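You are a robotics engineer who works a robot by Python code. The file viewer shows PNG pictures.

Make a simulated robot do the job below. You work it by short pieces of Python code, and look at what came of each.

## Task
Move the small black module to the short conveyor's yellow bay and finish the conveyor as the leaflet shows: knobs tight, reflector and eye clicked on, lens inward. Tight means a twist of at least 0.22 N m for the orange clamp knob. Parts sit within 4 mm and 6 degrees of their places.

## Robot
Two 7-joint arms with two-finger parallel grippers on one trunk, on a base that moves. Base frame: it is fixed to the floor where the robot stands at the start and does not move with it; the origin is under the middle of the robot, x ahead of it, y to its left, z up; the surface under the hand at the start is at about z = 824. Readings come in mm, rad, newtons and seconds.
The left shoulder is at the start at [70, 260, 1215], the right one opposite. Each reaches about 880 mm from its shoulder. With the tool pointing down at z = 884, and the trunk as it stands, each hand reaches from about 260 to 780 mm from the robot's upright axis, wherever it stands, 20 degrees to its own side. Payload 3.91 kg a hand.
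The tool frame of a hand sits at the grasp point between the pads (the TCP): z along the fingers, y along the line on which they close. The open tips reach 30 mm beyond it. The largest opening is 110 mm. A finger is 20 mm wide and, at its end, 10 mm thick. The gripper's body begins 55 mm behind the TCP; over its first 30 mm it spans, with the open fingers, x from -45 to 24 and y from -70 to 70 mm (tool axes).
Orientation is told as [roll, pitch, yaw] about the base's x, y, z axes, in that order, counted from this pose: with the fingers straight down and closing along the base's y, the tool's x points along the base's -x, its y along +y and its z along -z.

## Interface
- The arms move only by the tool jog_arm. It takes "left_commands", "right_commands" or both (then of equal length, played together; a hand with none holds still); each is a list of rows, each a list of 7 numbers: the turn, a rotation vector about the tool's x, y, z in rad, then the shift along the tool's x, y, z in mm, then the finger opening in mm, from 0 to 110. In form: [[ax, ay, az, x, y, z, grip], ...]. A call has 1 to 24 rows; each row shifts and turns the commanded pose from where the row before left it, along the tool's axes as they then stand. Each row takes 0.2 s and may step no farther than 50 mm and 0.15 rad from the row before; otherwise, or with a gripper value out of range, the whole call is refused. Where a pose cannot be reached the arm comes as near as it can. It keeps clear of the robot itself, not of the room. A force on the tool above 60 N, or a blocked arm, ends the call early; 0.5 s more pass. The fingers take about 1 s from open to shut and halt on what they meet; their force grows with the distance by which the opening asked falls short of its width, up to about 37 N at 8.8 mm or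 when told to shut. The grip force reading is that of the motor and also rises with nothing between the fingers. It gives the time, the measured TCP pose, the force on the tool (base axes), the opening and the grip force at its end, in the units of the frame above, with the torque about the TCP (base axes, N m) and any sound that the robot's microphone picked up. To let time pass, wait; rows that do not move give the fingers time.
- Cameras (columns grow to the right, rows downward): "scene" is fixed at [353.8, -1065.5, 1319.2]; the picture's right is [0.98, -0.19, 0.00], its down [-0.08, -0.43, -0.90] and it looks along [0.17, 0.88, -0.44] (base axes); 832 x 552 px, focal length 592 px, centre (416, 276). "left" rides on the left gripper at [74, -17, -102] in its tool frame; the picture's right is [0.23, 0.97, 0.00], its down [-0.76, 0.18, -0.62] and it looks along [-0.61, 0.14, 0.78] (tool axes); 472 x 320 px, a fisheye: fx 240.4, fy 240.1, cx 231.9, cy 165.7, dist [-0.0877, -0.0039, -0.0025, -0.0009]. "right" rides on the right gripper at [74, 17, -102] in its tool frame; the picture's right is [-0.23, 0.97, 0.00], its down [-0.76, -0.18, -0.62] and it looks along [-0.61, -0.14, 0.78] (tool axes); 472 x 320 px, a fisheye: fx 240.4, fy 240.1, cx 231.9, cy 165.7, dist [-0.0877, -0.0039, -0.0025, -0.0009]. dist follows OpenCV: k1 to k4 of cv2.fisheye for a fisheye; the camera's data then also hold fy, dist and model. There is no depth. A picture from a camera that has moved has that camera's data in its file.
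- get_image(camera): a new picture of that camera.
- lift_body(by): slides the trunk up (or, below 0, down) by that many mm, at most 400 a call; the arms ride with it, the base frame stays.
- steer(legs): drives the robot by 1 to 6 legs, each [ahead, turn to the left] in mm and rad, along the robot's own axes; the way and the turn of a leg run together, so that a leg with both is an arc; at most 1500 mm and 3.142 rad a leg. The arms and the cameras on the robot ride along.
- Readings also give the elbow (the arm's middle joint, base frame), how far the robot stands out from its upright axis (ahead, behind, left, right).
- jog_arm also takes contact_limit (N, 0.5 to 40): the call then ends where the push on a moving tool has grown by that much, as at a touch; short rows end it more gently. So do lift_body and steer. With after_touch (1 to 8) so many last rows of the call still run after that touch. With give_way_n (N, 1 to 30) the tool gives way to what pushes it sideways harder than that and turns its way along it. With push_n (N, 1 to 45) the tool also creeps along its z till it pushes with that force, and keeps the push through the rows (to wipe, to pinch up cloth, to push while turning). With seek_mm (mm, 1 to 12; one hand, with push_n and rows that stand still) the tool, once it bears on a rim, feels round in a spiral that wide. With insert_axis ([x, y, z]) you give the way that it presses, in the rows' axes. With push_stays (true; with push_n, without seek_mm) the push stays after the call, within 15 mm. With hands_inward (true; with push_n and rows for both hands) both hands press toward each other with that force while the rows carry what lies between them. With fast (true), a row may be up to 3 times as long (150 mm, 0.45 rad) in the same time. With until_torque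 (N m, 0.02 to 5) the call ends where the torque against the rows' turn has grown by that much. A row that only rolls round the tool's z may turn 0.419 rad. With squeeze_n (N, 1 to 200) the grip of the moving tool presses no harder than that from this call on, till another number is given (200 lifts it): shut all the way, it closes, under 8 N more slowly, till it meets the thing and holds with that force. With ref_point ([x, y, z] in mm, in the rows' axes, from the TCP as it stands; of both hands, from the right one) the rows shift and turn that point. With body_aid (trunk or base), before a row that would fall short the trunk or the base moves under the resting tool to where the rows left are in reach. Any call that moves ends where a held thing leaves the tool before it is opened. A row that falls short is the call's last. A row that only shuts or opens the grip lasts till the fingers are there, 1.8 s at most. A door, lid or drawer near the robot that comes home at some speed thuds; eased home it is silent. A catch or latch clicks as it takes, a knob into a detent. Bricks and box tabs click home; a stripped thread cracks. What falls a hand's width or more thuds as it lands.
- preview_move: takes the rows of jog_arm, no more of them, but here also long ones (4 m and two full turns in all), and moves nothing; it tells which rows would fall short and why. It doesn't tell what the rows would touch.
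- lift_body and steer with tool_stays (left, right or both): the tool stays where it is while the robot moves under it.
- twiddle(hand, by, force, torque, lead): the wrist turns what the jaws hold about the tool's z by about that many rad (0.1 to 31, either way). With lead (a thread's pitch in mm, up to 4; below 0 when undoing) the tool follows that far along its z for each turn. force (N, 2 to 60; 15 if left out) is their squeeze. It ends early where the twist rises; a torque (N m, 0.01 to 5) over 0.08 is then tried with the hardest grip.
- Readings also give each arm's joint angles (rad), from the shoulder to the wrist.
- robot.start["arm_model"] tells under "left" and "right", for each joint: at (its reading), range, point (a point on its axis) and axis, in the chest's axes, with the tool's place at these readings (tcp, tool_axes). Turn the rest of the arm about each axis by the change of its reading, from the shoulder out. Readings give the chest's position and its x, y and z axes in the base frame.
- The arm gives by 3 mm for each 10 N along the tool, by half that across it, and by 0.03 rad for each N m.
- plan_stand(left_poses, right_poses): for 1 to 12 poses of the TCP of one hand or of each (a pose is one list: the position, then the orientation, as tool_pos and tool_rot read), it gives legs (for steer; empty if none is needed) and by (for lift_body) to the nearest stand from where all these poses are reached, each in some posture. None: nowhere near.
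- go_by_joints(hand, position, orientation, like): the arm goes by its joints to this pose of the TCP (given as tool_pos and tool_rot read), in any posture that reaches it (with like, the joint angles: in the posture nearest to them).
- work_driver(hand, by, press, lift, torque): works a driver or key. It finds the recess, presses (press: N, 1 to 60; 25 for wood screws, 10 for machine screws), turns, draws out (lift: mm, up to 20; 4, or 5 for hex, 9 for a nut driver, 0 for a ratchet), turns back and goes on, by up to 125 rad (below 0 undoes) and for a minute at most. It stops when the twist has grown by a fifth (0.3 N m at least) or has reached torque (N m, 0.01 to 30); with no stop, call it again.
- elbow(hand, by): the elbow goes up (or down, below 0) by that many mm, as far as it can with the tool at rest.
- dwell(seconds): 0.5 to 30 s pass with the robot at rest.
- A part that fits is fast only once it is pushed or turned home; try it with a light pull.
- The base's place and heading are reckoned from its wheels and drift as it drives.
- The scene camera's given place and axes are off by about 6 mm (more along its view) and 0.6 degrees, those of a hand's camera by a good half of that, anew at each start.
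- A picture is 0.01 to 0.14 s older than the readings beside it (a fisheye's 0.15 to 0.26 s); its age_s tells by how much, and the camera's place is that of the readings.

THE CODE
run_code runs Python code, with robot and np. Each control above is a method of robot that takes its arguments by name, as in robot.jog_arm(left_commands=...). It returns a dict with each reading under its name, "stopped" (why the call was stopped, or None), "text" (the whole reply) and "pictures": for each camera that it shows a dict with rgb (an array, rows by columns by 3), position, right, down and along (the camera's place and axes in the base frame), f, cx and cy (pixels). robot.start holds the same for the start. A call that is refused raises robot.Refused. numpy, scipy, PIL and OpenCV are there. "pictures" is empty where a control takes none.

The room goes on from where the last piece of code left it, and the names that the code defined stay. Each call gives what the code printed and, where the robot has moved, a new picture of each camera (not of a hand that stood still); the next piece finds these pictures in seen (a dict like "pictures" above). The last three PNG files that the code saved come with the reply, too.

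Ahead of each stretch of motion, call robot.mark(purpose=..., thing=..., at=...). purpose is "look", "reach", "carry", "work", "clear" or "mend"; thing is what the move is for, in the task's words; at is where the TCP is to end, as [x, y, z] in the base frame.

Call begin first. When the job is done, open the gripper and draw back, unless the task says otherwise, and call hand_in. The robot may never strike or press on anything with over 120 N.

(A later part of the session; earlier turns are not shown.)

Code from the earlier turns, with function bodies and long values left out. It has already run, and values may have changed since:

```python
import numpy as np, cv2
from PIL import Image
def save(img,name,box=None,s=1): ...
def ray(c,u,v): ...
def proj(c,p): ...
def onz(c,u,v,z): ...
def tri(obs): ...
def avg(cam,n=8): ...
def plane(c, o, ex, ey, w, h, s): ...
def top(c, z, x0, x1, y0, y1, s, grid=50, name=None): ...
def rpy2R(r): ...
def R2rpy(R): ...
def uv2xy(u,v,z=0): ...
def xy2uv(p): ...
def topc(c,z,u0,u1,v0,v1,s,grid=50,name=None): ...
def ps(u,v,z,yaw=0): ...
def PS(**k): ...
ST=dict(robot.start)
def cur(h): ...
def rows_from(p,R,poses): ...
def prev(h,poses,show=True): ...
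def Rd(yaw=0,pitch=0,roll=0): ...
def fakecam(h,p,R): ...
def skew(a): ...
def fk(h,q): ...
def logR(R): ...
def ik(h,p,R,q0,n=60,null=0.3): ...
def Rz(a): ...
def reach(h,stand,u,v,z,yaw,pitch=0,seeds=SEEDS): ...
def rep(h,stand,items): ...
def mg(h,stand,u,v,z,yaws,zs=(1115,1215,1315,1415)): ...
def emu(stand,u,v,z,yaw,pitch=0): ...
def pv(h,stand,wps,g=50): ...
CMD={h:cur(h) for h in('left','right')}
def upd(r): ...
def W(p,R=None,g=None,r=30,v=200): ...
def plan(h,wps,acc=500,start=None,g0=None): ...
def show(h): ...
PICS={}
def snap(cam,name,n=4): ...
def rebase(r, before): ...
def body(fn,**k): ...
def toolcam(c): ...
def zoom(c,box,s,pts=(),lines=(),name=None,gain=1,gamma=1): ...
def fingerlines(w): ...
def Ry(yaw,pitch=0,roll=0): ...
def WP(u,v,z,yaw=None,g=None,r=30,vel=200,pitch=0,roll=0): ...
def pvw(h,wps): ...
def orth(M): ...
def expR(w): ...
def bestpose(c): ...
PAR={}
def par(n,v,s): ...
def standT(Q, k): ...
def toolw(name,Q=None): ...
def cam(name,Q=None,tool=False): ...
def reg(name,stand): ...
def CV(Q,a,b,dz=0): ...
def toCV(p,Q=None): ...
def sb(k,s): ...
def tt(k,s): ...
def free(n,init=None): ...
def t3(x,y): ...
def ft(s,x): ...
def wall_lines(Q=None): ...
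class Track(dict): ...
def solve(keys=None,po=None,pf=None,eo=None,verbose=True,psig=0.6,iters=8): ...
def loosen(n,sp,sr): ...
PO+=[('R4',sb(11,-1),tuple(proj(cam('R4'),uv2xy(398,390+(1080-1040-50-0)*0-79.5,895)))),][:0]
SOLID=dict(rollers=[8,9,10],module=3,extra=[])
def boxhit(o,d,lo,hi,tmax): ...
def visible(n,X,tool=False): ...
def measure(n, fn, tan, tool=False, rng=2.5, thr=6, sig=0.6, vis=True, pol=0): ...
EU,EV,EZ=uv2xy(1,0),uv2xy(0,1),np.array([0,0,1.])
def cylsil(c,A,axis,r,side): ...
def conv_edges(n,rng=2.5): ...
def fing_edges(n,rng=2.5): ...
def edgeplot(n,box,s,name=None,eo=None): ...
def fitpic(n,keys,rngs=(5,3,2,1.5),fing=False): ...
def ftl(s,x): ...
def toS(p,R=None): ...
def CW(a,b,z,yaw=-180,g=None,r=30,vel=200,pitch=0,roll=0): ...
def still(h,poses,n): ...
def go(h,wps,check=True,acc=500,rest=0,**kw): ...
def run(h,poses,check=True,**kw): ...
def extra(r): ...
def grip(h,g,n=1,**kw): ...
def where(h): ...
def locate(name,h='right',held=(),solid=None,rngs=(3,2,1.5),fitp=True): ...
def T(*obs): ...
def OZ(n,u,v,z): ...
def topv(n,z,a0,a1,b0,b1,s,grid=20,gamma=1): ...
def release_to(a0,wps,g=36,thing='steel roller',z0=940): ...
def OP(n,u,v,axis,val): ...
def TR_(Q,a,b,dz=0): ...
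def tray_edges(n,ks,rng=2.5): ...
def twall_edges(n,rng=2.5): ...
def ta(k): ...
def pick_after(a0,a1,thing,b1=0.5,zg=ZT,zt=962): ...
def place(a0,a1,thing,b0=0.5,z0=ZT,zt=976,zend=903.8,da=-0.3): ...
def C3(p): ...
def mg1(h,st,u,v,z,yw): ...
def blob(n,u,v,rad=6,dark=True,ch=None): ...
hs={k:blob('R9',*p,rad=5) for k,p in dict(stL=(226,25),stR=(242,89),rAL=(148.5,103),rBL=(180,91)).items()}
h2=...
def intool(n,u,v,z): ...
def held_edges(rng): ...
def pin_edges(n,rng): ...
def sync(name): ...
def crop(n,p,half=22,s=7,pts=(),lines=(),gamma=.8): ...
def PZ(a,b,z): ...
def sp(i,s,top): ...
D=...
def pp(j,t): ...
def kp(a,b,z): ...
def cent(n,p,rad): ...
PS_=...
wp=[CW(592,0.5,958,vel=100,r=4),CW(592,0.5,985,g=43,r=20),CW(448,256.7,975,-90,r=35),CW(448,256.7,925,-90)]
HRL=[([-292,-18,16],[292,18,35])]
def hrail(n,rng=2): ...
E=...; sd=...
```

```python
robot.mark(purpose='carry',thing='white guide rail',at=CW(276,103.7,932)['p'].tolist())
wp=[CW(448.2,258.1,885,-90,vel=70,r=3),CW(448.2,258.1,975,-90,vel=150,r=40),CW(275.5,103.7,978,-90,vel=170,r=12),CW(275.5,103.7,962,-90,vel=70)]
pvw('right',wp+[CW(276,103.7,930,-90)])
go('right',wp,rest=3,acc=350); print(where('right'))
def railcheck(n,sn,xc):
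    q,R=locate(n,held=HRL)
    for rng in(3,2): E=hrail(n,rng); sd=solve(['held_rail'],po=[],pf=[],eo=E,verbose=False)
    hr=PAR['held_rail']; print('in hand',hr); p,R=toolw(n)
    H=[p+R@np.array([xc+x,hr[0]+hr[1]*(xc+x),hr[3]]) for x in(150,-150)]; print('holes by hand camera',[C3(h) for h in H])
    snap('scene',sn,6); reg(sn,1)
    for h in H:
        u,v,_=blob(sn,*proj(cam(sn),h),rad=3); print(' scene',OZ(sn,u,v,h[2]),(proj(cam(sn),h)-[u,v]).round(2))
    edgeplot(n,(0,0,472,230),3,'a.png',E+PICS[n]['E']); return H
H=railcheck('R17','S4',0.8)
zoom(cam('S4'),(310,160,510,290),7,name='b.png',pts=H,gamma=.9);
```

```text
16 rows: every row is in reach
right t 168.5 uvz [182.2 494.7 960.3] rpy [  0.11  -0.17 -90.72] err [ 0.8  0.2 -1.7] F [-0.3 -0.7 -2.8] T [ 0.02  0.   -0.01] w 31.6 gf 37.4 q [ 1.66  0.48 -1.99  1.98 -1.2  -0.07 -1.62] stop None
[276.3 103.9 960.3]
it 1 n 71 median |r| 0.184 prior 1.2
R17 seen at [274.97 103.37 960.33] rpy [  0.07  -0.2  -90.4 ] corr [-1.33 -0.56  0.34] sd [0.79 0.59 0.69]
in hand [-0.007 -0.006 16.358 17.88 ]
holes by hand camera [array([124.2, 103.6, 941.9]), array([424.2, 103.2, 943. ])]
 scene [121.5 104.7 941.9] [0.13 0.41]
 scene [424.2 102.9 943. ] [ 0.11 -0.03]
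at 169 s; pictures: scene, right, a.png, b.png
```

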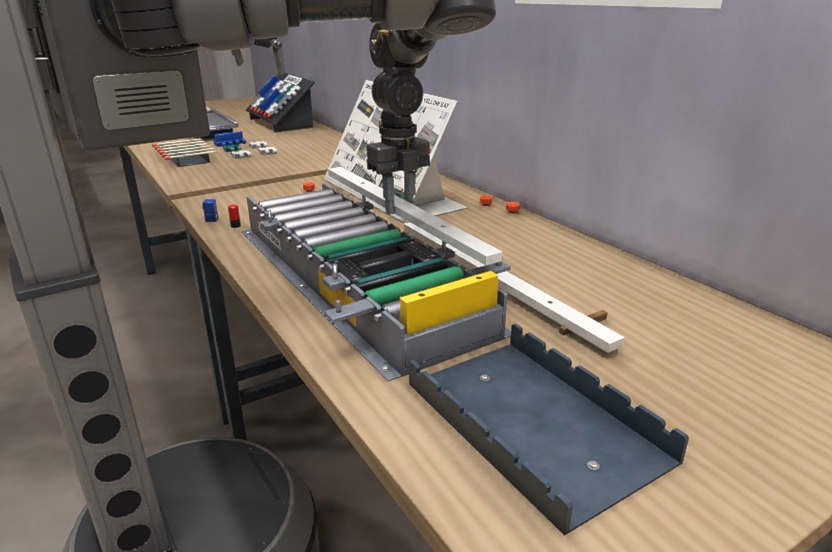

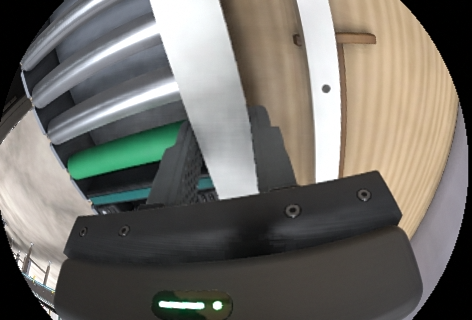

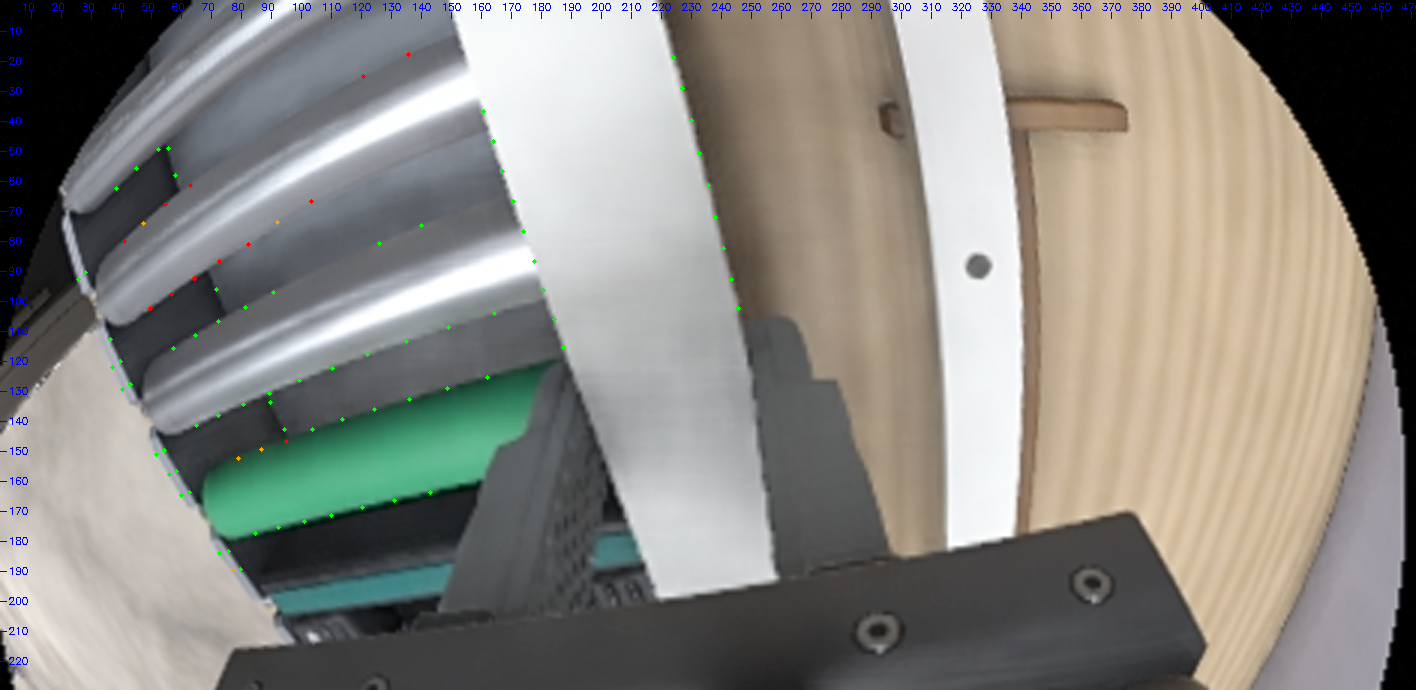

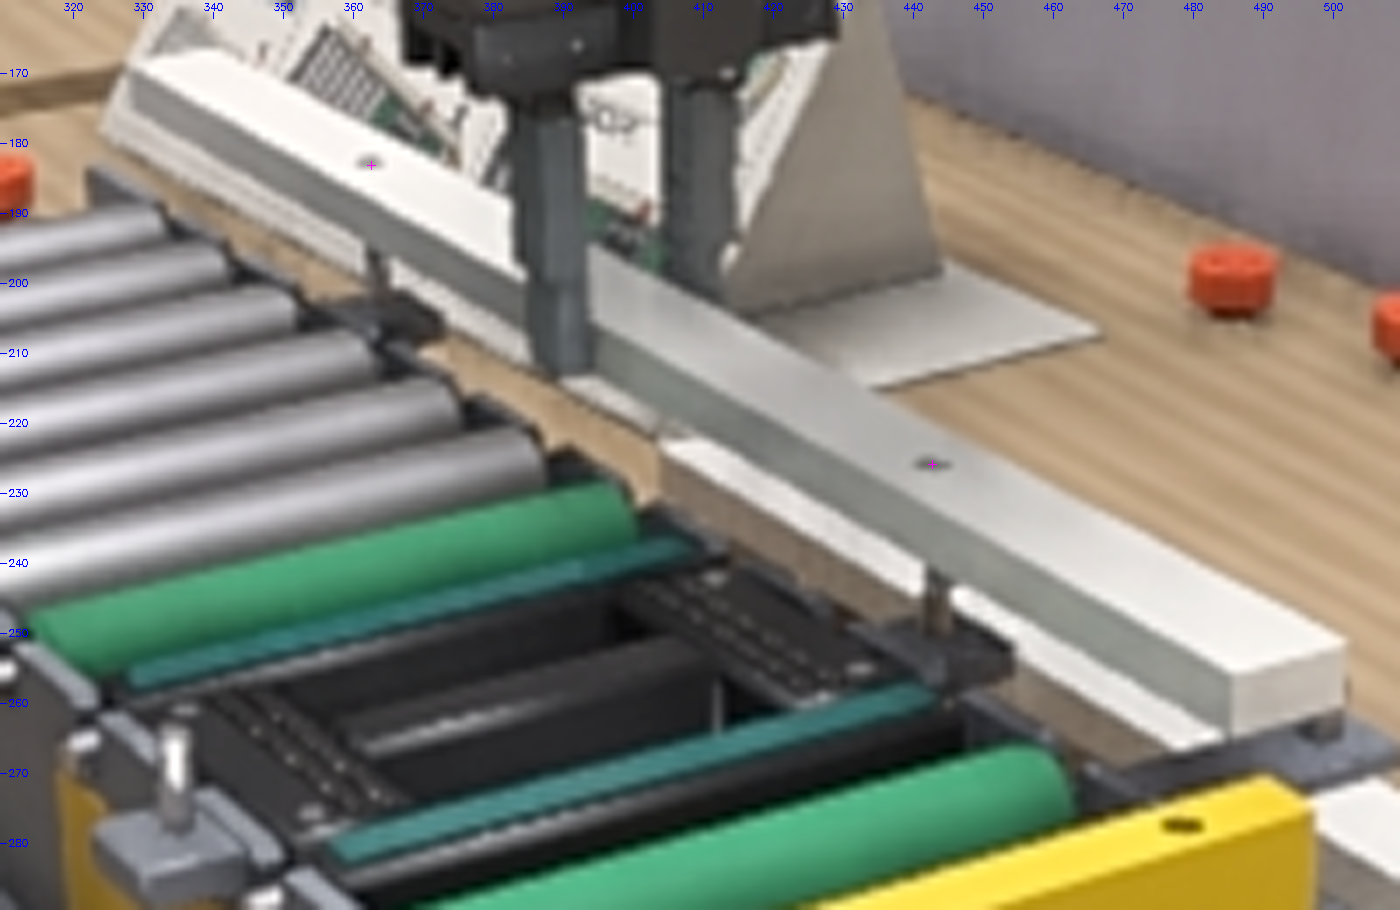

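```python
print('rail A hole seen at',OZ('R17',*blob('R17',325.5,88,rad=7)[:2],845.7),C3(PAR['rAL']))
go('right',[CW(276.2,104.0,959,-90,vel=20,r=1),CW(276.2,104.0,931,-90,vel=20)],contact_limit=7); print(where('right'))
```

```text
rail A hole seen at [298.3 199.1 845.7] [298.1 198.7 846.6]
right t 170.6 uvz [184.1 495.4 932.3] rpy [  0.11  -0.17 -90.72] err [2.  0.7 1.3] F [ 1.1 -1.   3.3] T [-0.12  0.08  0.04] w 31.6 gf 37.2 q [ 1.6   0.47 -2.    1.93 -1.17 -0.12 -1.66] stop None
[278.2 104.7 932.3]
at 171 s; pictures: scene, right
```

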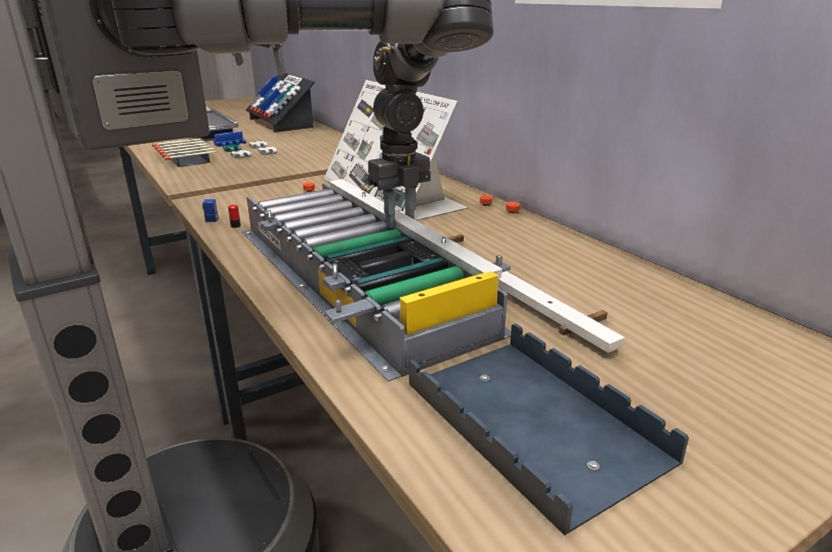

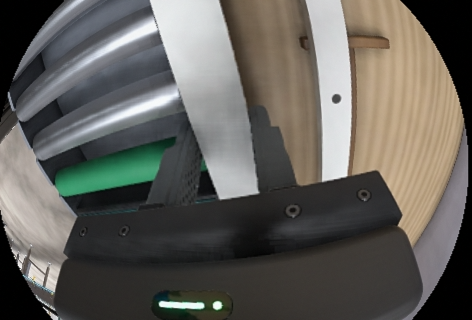

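```python
robot.mark(purpose='clear',thing='white guide rail',at=CW(276,104,965)['p'].tolist())
grip('right',43,1)
SOLID['extra']=[([584,-81,-22],[603,81,29]),([-16,86,-1],[566,122,17])]
robot.mark(purpose='reach',thing='second white guide rail',at=CW(448,199,864)['p'].tolist())
go('right',[CW(276.2,104,950,-90,vel=100,r=3),CW(276.2,104,975,-90,r=18),CW(400,185,965,-90,r=30),CW(447.5,199.3,925,-90,r=8),CW(447.5,199.3,910,-90)],rest=2); print(where('right'))
locate('R18'); edgeplot('R18',(0,0,472,230),3,'a.png',PICS['R18']['E'])
Image.fromarray(topv('R18',845.7,330,680,140,260,4,grid=50)).save('b.png')
par('railA',[199,0,16.3],[2,.01,.5])
def railA(n,rng):
    aa=np.arange(380,540,8.); E=[]
    for s in(1,-1): E+=measure(n,lambda Q,c,s=s:PZ(aa,Q['railA'][0]+s*Q['railA'][2]+(aa-448)*Q['railA'][1],845.7),EU,rng=rng,sig=.4)
    return E
for rng in(3,2): sd=solve(['railA'],po=[],pf=[],eo=railA('R18',rng))
print(PAR['railA'],sd)
```

```text
right t 171.8 uvz [183.8 495.8 932.2] rpy [ -0.    -0.17 -90.66] err [1.7 1.  1.2] F [-0.9  0.4  0.3] T [ 0.03 -0.01 -0.02] w 43.8 gf 0.0 q [ 1.6   0.47 -2.    1.93 -1.17 -0.12 -1.66] stop None
right t 174.7 uvz [356.5 587.8 910.1] rpy [ -0.    -0.17 -90.66] err [ 2.3 -1.   0.1] F [ 0.1  0.1 -0.1] T [-0.02 -0.02 -0.02] w 43.8 gf 0.0 q [ 1.61  0.71 -2.11  1.5  -1.06  0.06 -2.3 ] stop None
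[449.9 198.3 910.1]
it 0 n 9 median |r| 0.356 prior 0.7
R18 seen at [449.13 198.03 910.29] rpy [  0.01  -0.22 -90.29] corr [-0.86 -0.49  0.4 ] sd [1.3  1.27 0.91]
it 2 n 40 median |r| 0.072 prior 0.1
it 0 n 40 median |r| 0.072 prior 0.1
[198.855  -0.003  16.19 ] {'railA': array([0.05 , 0.001, 0.049])}
at 175 s; pictures: scene, right, a.png, b.png
```

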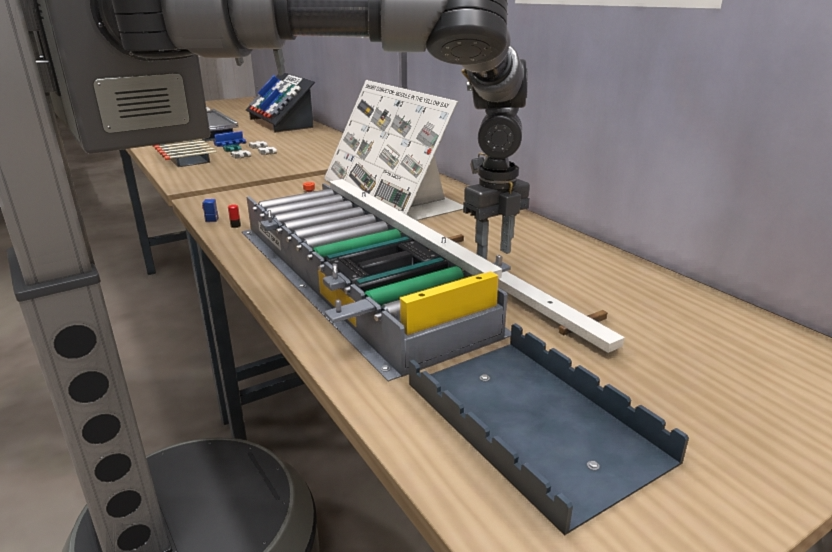

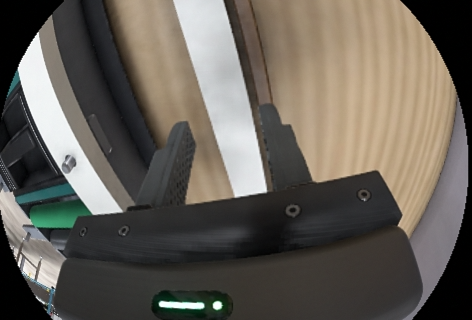

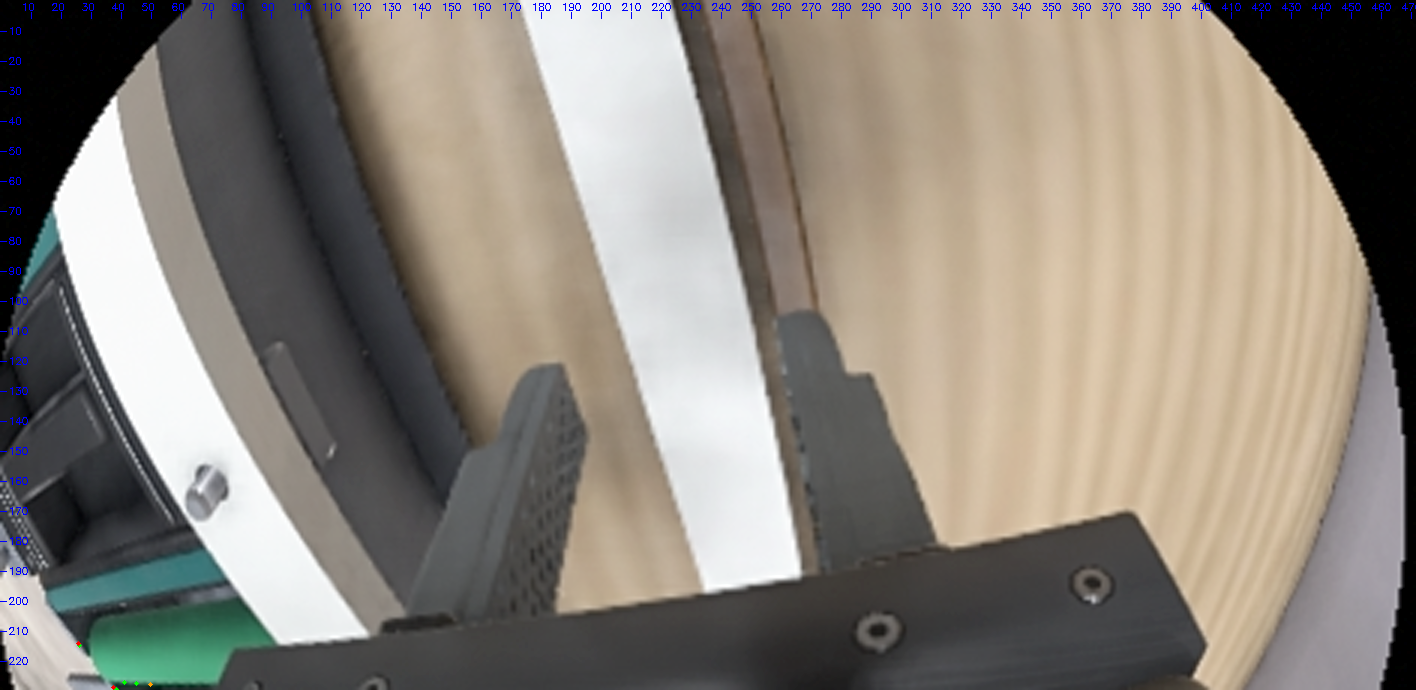

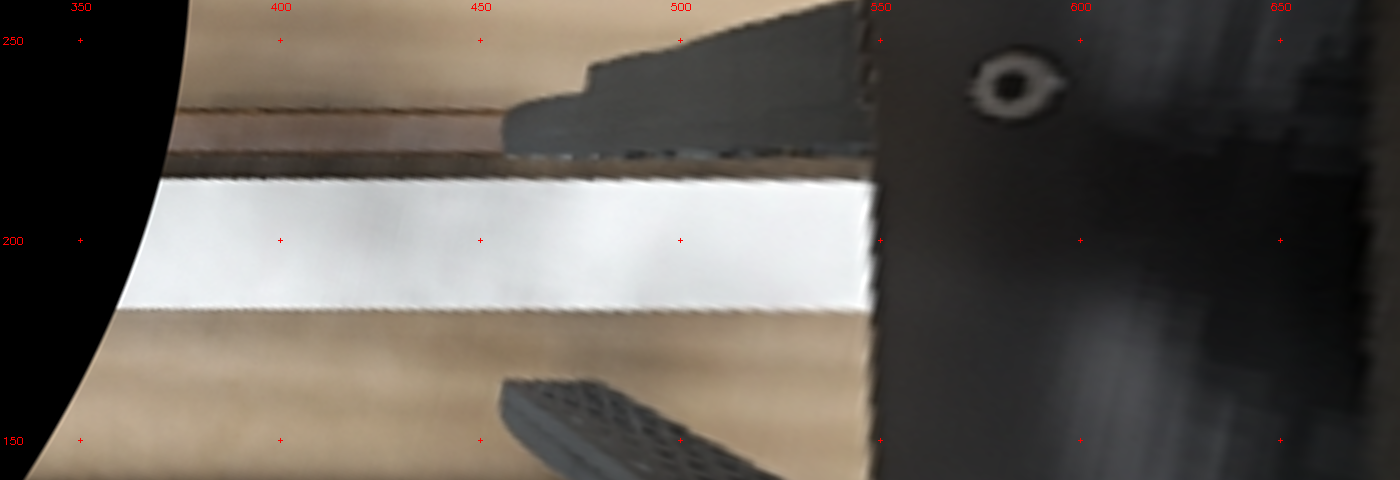

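```python
go('right',[CW(446.6,200.1,885,-90,vel=70)]); go('right',[CW(446.6,200.1,864,-90,vel=25)],contact_limit=6); print(where('right'))
assert not ST['stopped']
grip('right',0,2); print(where('right'))
print('stud seen at',OZ('R18',67,166.5,922.5))
robot.mark(purpose='carry',thing='second white guide rail',at=CW(275,-103.7,932)['p'].tolist())
print(ST['trunk travel left (down, up)'])
body(robot.lift_body,by=122)
wp=[CW(275,-103.7,980,-90,vel=170,r=10),CW(275,-103.7,962,-90,vel=70)]
pvw('right',wp+[CW(275,-103.7,930,-90)])
```

```text
right t 175.7 uvz [355.7 589.2 885.3] rpy [ -0.    -0.17 -90.66] err [ 2.4 -0.4  0.3] F [ 0.4 -0.5  0.2] T [ 0.04  0.02 -0.02] w 43.8 gf 0.2 q [ 1.54  0.69 -2.12  1.44 -1.01  0.05 -2.32] stop None
right t 177.2 uvz [356.1 590.3 862.6] rpy [ -0.    -0.17 -90.66] err [ 2.8  0.7 -1.4] F [ 1.  -0.3 -0.1] T [ 0.02 -0.02 -0.01] w 43.8 gf 0.1 q [ 1.5   0.67 -2.13  1.39 -0.97  0.04 -2.34] stop None
[449.4 200.8 862.6]
right t 178.2 uvz [355.5 588.5 863.6] rpy [  0.11  -0.17 -90.66] err [ 2.2 -1.1 -0.4] F [1.1 0.1 0.6] T [-0.03 -0.32 -0.08] w 31.7 gf 36.9 q [ 1.5   0.67 -2.12  1.4  -0.97  0.04 -2.33] stop None
[448.8 199.  863.6]
stud seen at [426.1 106.3 922.5]
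[-809.0, 131.0]
left t 180.3 uvz [-452.4  461.1 1278.6] rpy [ 10.2  -26.99  35.1 ] err [0.2 0.6 0.9] F [ 0.3 -0.9 -0.8] T [-0.02  0.03  0.02] w 109.8 gf 0.0 q [ 2.42  0.8  -2.44  2.29 -1.38 -0.09 -2.82] stop None
right t 180.3 uvz [355.2 589.3 985.5] rpy [  0.23  -0.17 -90.66] err [ 2.2 -1.1 -0.4] F [ 0.6 -0.8 -2.5] T [ 0.01 -0.03  0.01] w 31.7 gf 37.1 q [ 1.51  0.67 -2.14  1.4  -0.96  0.04 -2.33] stop None
[26.1, 8.9, 0.407] [28.1, 6.3, 1418.6] [606.0, 284.0, 597.0, 557.0]
15 rows: every row is in reach
at 180 s; pictures: scene, right, left
```

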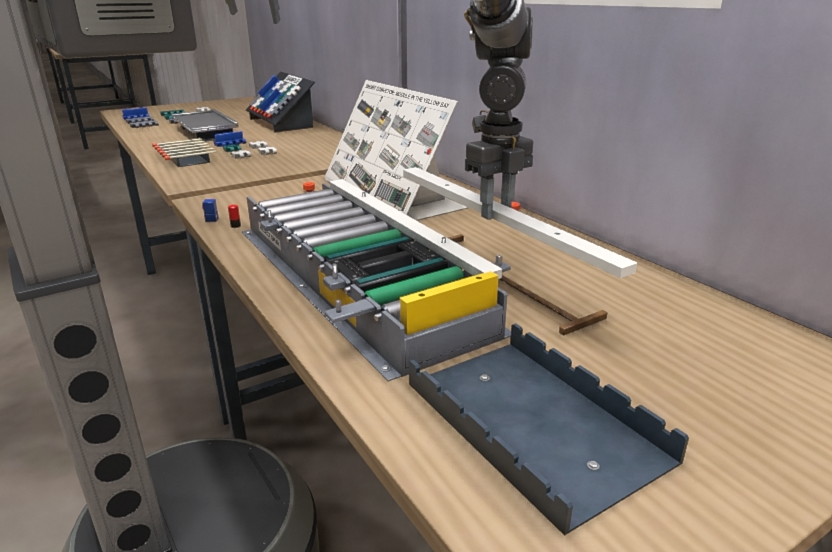

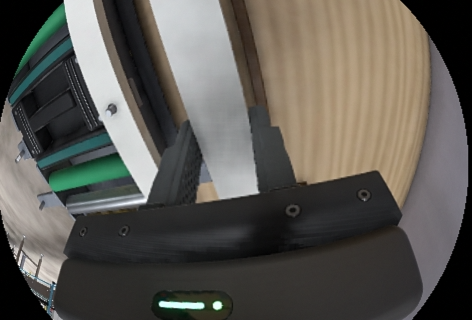

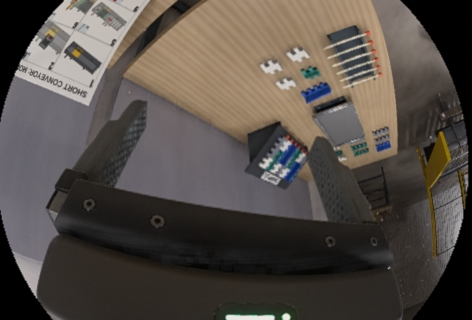

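```python
CMD['right']=(CMD['right'][0]+uv2xy(1.7,-0.5,-0.4),CMD['right'][1])
wp=[CW(275.5,-103.7,982,-90,vel=170,r=10),CW(275.5,-103.7,965,-90,vel=70)]
go('right',wp,rest=3,acc=350); print(where('right'))
H=railcheck('R19','S5',0.5)
zoom(cam('S5'),(230,170,430,330),7,name='b.png',pts=H,gamma=.9);
```

```text
right t 183.8 uvz [179.3 287.2 963.8] rpy [ -0.11  -0.06 -90.38] err [-0.6  0.1 -1.2] F [-0.3 -0.5 -3.4] T [0.05 0.04 0.02] w 31.7 gf 36.8 q [ 1.28  0.3  -2.21  2.35 -1.22 -0.7  -1.08] stop None
[ 274.9 -103.6  963.8]
it 4 n 48 median |r| 0.259 prior 1.0
R19 seen at [ 273.19 -103.81  964.46] rpy [ -0.11   0.06 -89.93] corr [-1.34 -0.2   0.63] sd [0.96 0.5  0.81]
in hand [-0.388  0.    16.303 17.749]
holes by hand camera [array([ 122.7, -104.4,  946.9]), array([ 422.7, -104.1,  946.6])]
 scene [ 118.6 -103.9  946.9] [0.45 0.61]
 scene [ 422.4 -102.8  946.6] [-0.62  0.24]
at 184 s; pictures: scene, right, a.png, b.png
```

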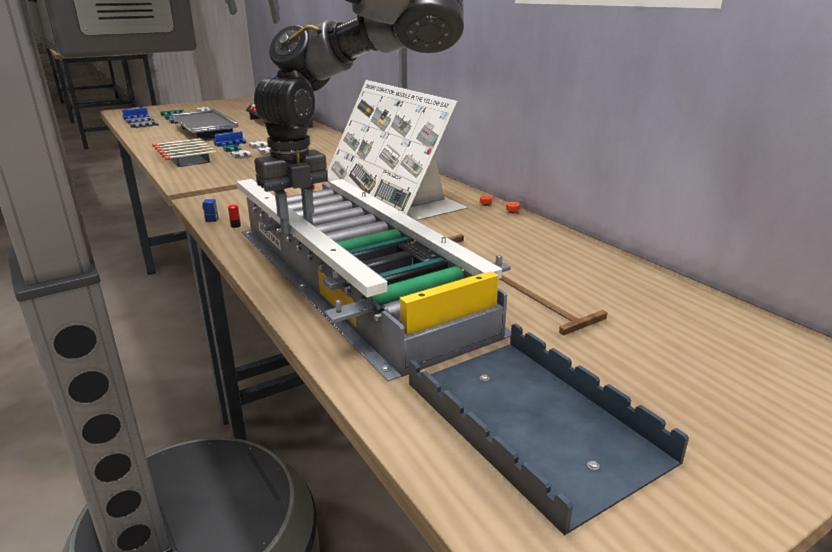

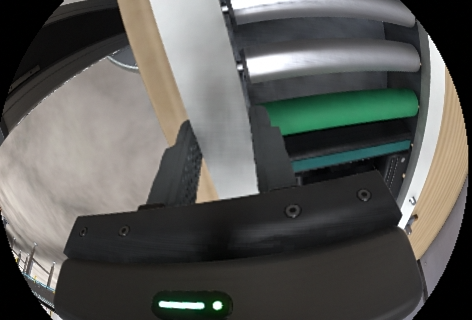

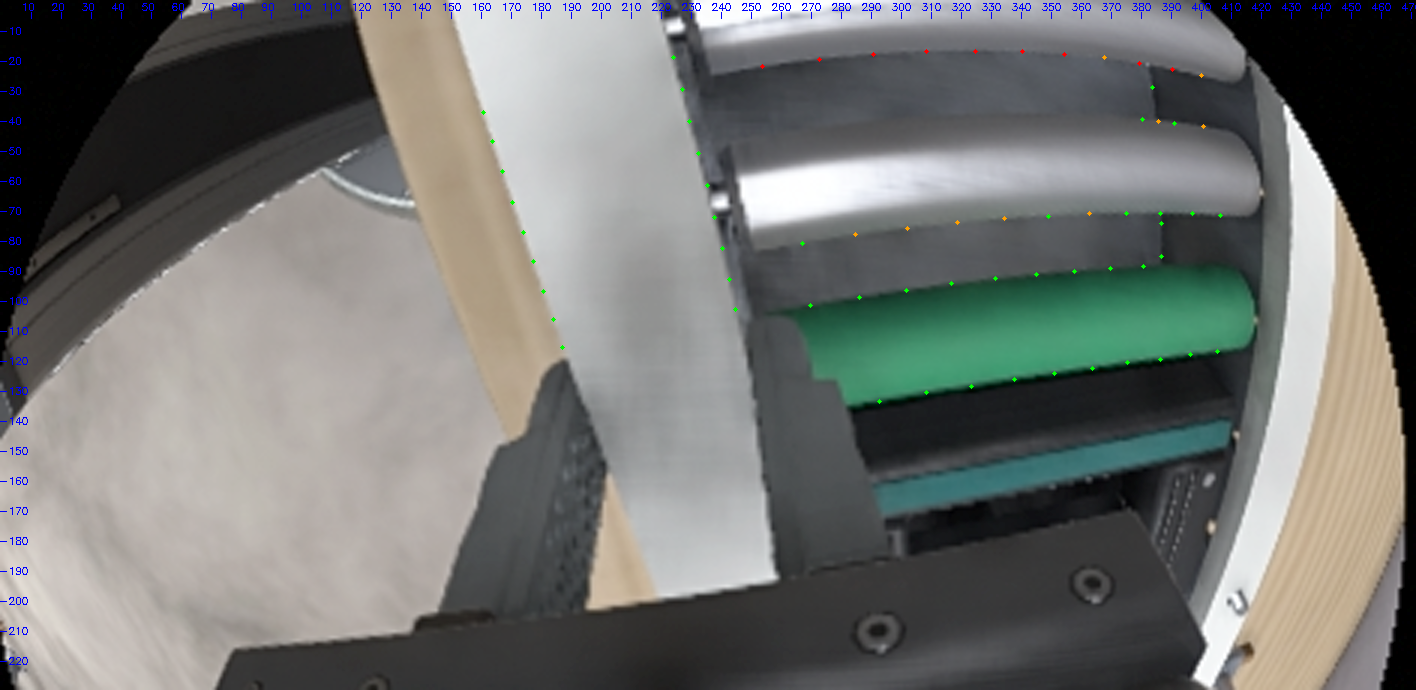

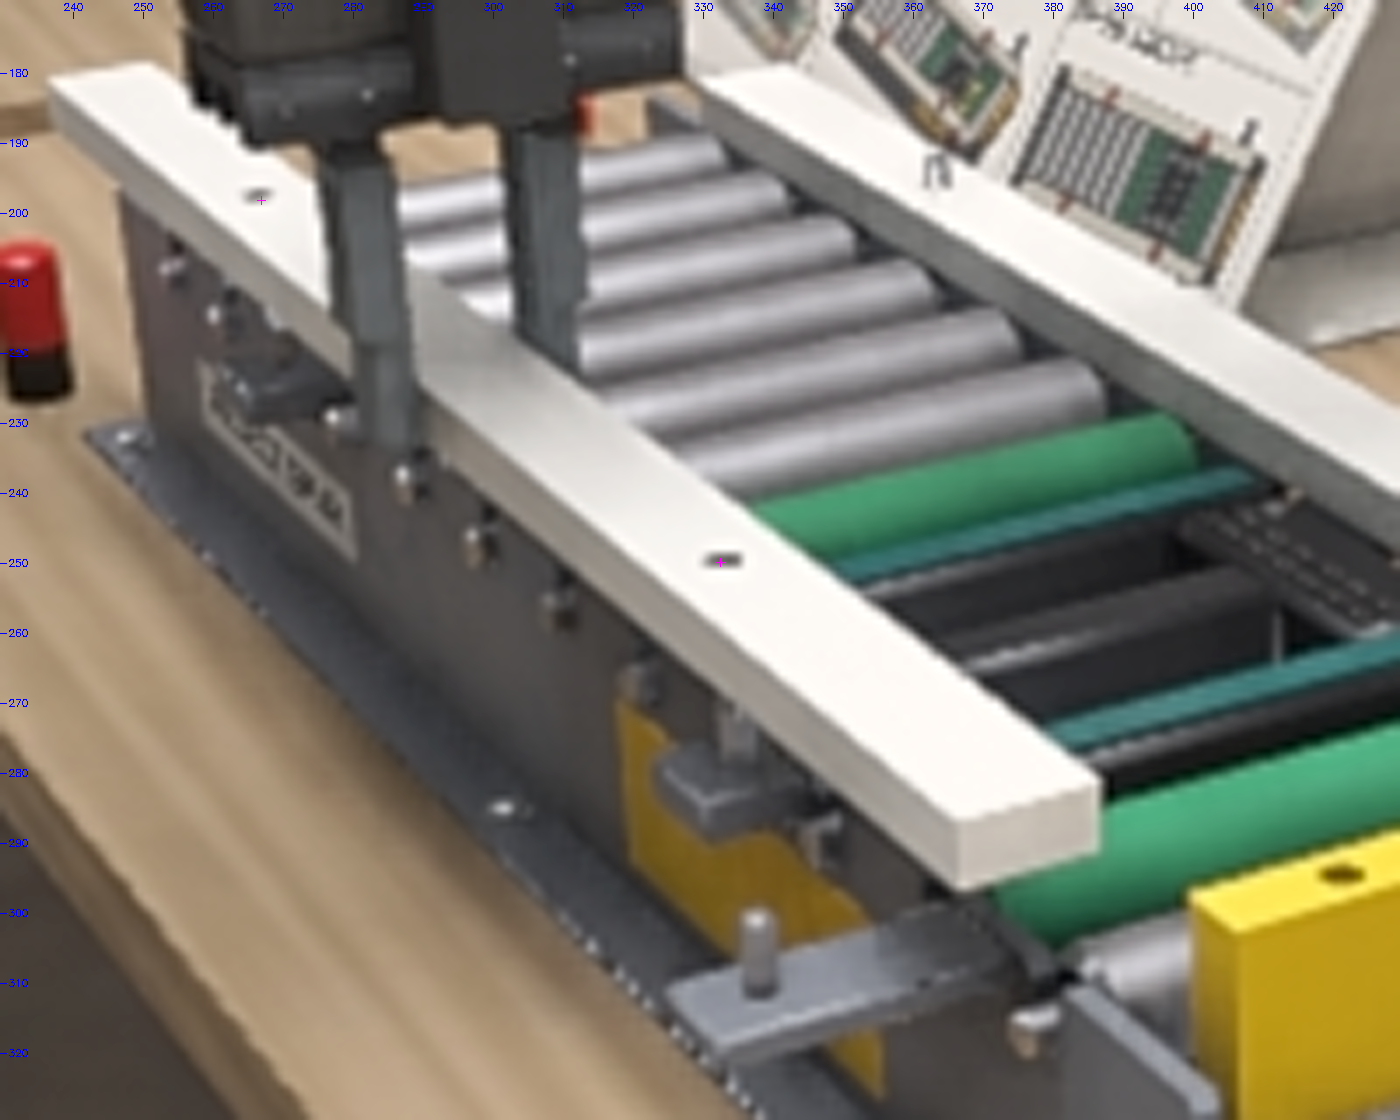

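```python
go('right',[CW(277.5,-103.6,961,-90,vel=20,r=1),CW(277.5,-103.6,931,-90,vel=20)],contact_limit=7); print(where('right'))
```

```text
| stopped in row 9 (right hand): the force on the tool changed by as much as was asked; the commanded pose now lies on the row's line, as far along as the tool got
right t 186.4 uvz [182.1 286.8 932.6] rpy [ -0.11  -0.06 -90.38] err [0. 0. 0.] F [ 0.4  0.  -3.2] T [ 0.01 -0.    0.01] w 31.7 gf 36.7 q [ 1.2   0.35 -2.2   2.25 -1.16 -0.74 -1.24] stop stopped in row 9 (right hand): the force on the tool changed by as much as was asked; the commanded pose now lies on the row's line, as far along as the tool got
[ 277.6 -103.9  932.6]
at 186 s; pictures: scene, right
```

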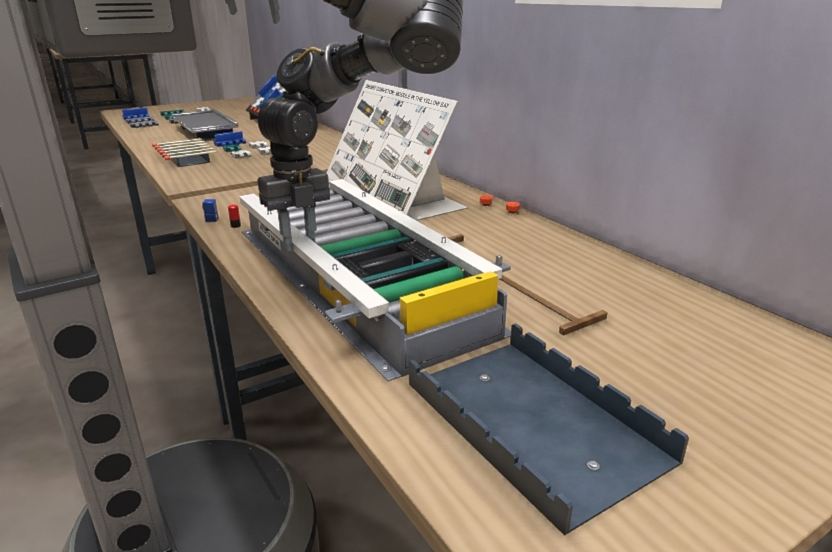

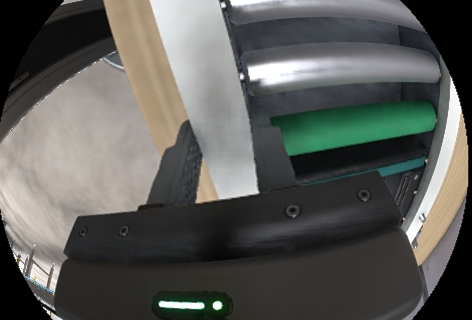

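```python
robot.mark(purpose='clear',thing='second white guide rail',at=CW(470,130,1030)['p'].tolist())
grip('right',43,1)
wp=[CW(277.5,-103.8,952,-90,vel=100,r=3),CW(277.5,-103.8,980,-90,r=18),CW(470,130,1030,-180,g=50)]
pvw('right',wp); go('right',wp,rest=2)
SOLID['extra']=[([584,-81,-22],[603,81,29]),([-16,86,-1],[566,122,17]),([-16,-122,-1],[566,-86,17])]
locate('R20'); snap('scene','S6',8); reg('S6',1)
def oblob(n,u,v,rad):
    im=PICS[n]['rgb'].astype(float); sc=(im[...,0]-im[...,1])/(im[...,0]+20); m=(sc>0.38).astype(np.uint8)
    yy,xx=np.mgrid[:m.shape[0],:m.shape[1]]; m=m*(np.hypot(xx-u,yy-v)<rad); return (xx*m).sum()/m.sum(),(yy*m).sum()/m.sum(),np.sqrt(m.sum()/np.pi)
KA=[(n,*oblob(n,u,v,r_)[:2]) for n,u,v,r_ in[('L0',340.5,123,12),('R1',384,85,10),('R5',57,30,20),('S1',309,186,10)]]
KB=[(n,*oblob(n,u,v,r_)[:2]) for n,u,v,r_ in[('L0',373.5,121.5,12),('R1',407,86,10)]]
print('A',T(*KA),'B',T(*KB),[OZ(n,u,v,830) for n,u,v in KB])
for nm,(u,v) in dict(C=(486,199),D=(512.5,206)).items(): print(nm,[OZ('S6',*oblob('S6',u,v,11)[:2],z) for z in(828,830,832)])
print('C',T(('S6',*oblob('S6',486,199,11)[:2]),('R0',*oblob('R0',411,186.5,8)[:2])))
print('table back edge',[OZ('R9',u,v,817) for u,v in[(327,10),(338,50),(346,110),(347,160)]])
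Image.fromarray(np.hstack([zoom(cam('S6'),(470,185,530,225),12),zoom(cam('R5'),(30,8,80,48),12)])).save('a.png')
edgeplot('R20',(0,0,472,230),3,'b.png',PICS['R20']['E']);
```

```text
right t 186.9 uvz [181.9 286.9 932.5] rpy [ -0.11  -0.06 -90.38] err [-0.2  0.1 -0.1] F [-0.7  0.5 -0.2] T [-0.03 -0.04 -0.02] w 43.6 gf 0.0 q [ 1.19  0.35 -2.2   2.25 -1.16 -0.74 -1.24] stop None
17 rows: every row is in reach
right t 191.5 uvz [ 375.1  517.8 1030.6] rpy [   0.23    0.46 -180.56] err [-1.  -1.5  0.6] F [-0.2  0.1  0.2] T [-0.02 -0.02 -0.01] w 49.7 gf 0.0 q [ 1.57  0.9  -2.04  1.78 -1.11 -0.1  -0.66] stop None
it 4 n 85 median |r| 0.284 prior 4.4
R20 seen at [ 469.38  129.08 1033.17] rpy [   0.1     0.36 -180.15] corr [0.11 0.78 2.76] sd [0.63 0.61 0.75]
A (array([-133.5,  110.4,  868.3]), [[-2.0, -0.9], [1.8, -3.0], [-4.2, 15.1], [10.1, -0.5]]) B (array([-264.5,  136.8,  826.3]), [[-0.3, -0.4], [0.2, 0.3]]) [array([-263.1,  135.7,  830. ]), array([-259.7,  134.3,  830. ])]
C [array([ 94. , 478.3, 828. ]), array([ 98.6, 474.5, 830. ]), array([103.2, 470.7, 832. ])]
D [array([167.3, 487.7, 828. ]), array([171.5, 483.9, 830. ]), array([175.8, 480.1, 832. ])]
C (array([ 82.3, 485.7, 820.1]), [[-0.7, 1.2], [0.3, 1.0]])
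table back edge [array([225.9, 528.4, 817. ]), array([302.5, 531. , 817. ]), array([423.7, 530.9, 817. ]), array([547.6, 529. , 817. ])]
at 192 s; pictures: scene, right, a.png, b.png
```

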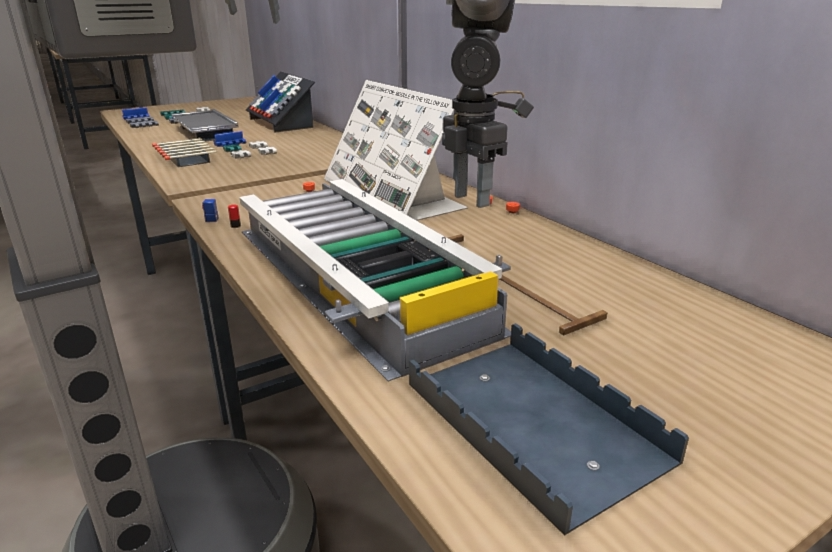

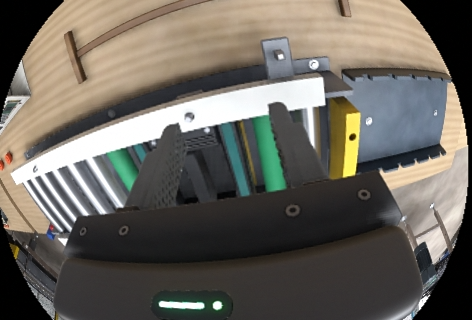

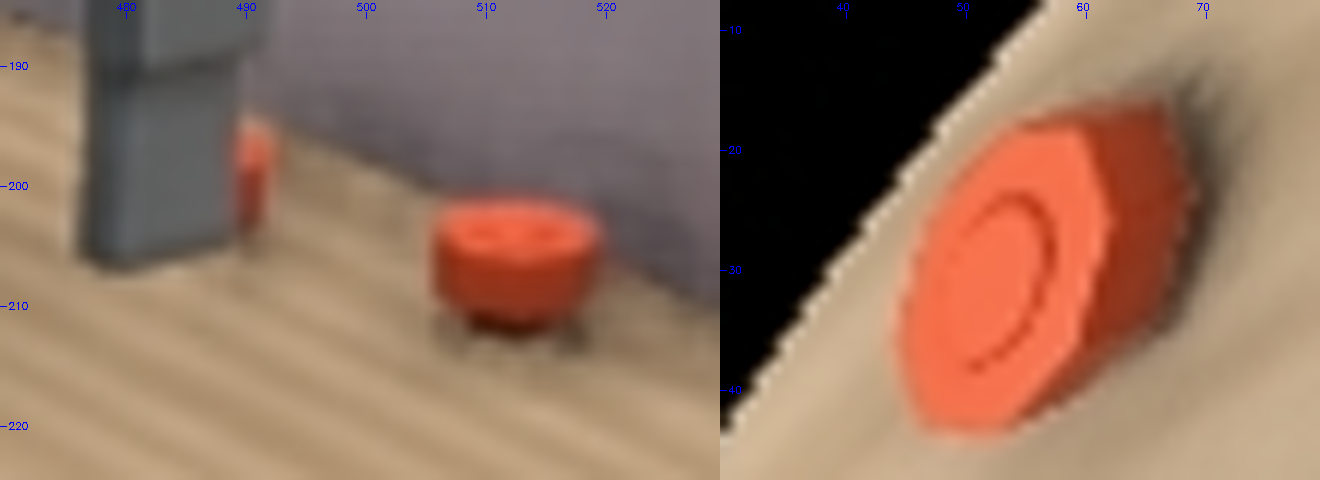

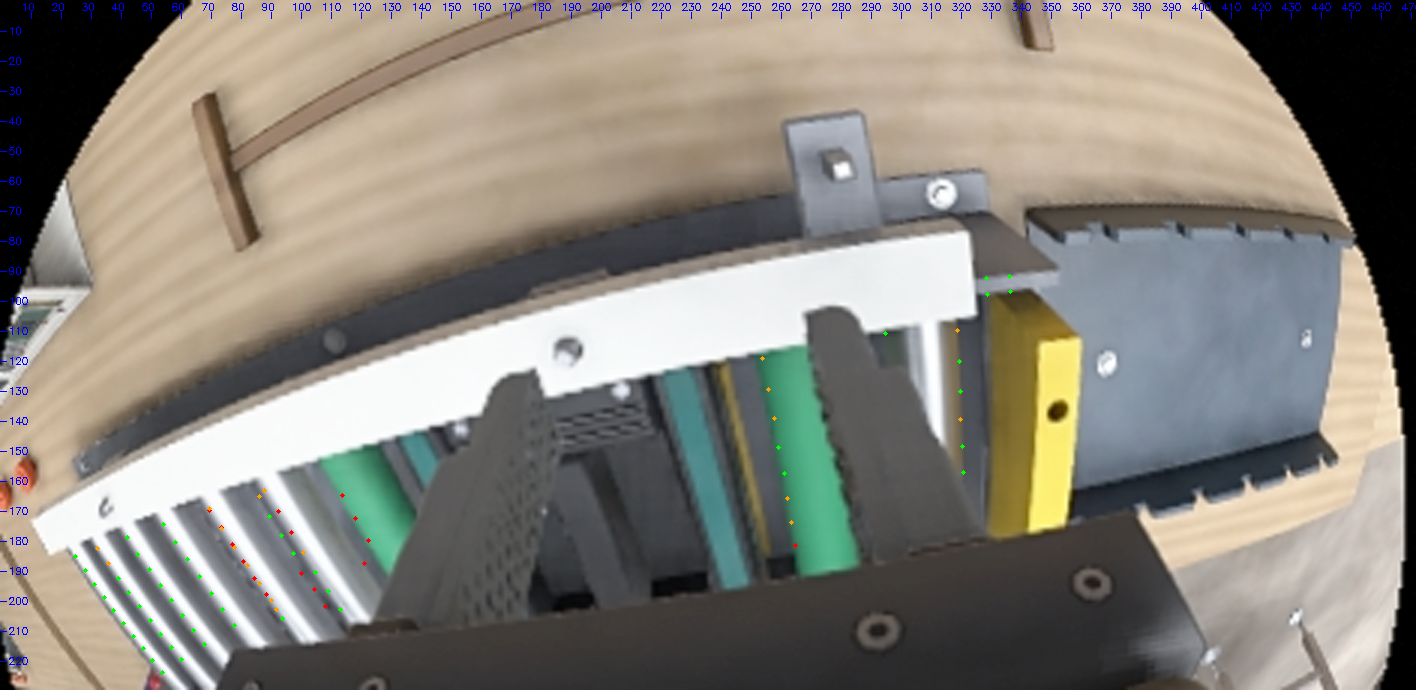

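```python
print('A',T(*KA[:3]),'A top',T(('R5',52.8,30.8),('L0',340.7,123),('R1',384.5,85.5)),'B',T(*KB,KA[3]))
def vert(obs):
    A=np.zeros((2,2)); b=np.zeros(2)
    for n,u,v in obs:
        c=cam(n); o=toCV(c['position']); d=(toCV(c['position']+ray(c,u,v))-o)[:2]; d/=np.linalg.norm(d); M=np.eye(2)-np.outer(d,d); A+=M; b+=M@o[:2]
    return np.linalg.solve(A,b)
print('wall seam',vert([('S1',403,20),('S1',405,80),('R1',*t3(1300,640)),('R1',*t3(1345,745))]),vert([('S1',403,20),('S1',405,80),('L0',*t3(1215,800)),('L0',*t3(1245,930))]))
Image.fromarray(np.hstack([topv('R5',838,-200,-130,100,170,8,grid=10),topv('L0',838,-290,-130,100,170,5,grid=10)[:350].repeat(1,0).tolist() and np.pad(topv('L0',838,-290,-130,100,170,5,grid=10),((0,210),(0,0),(0,0)))])).save('a.png')
zoom(cam('S6'),(370,0,440,100),8,name='b.png')
for yw in(90,135,180):
    print(yw); pvw('left',[CW(-230,110,1100,(35+yw)/2 if yw<180 else 110),CW(-162,135,930,yw),CW(-162,135,850,yw),CW(-162,135,985,yw),CW(125,-104,985,yw),CW(125,-104,935,yw),CW(125,-104,985,yw),CW(-263,135,960,yw),CW(-263,135,850,yw),CW(-263,135,985,yw),CW(125,104,985,yw),CW(125,104,935,yw)])
```

```text
A (array([-156.3,  134.9,  830.5]), [[-0.3, -0.3], [0.4, 0.2], [0.2, -0.4]]) A top (array([-158.4,  135.3,  833.5]), [[1.1, -0.3], [0.1, 0.4], [0.3, -0.0]]) B (array([-262.2,  134.8,  829.3]), [[-0.3, -0.4], [0.4, 0.1], [0.4, -0.0]])
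wall seam [-408.934  531.248] [-443.042  551.749]
90
60 rows: every row is in reach
135
63 rows: every row is in reach
180
68 rows: every row is in reach
at 192 s; pictures: scene, a.png, b.png
```

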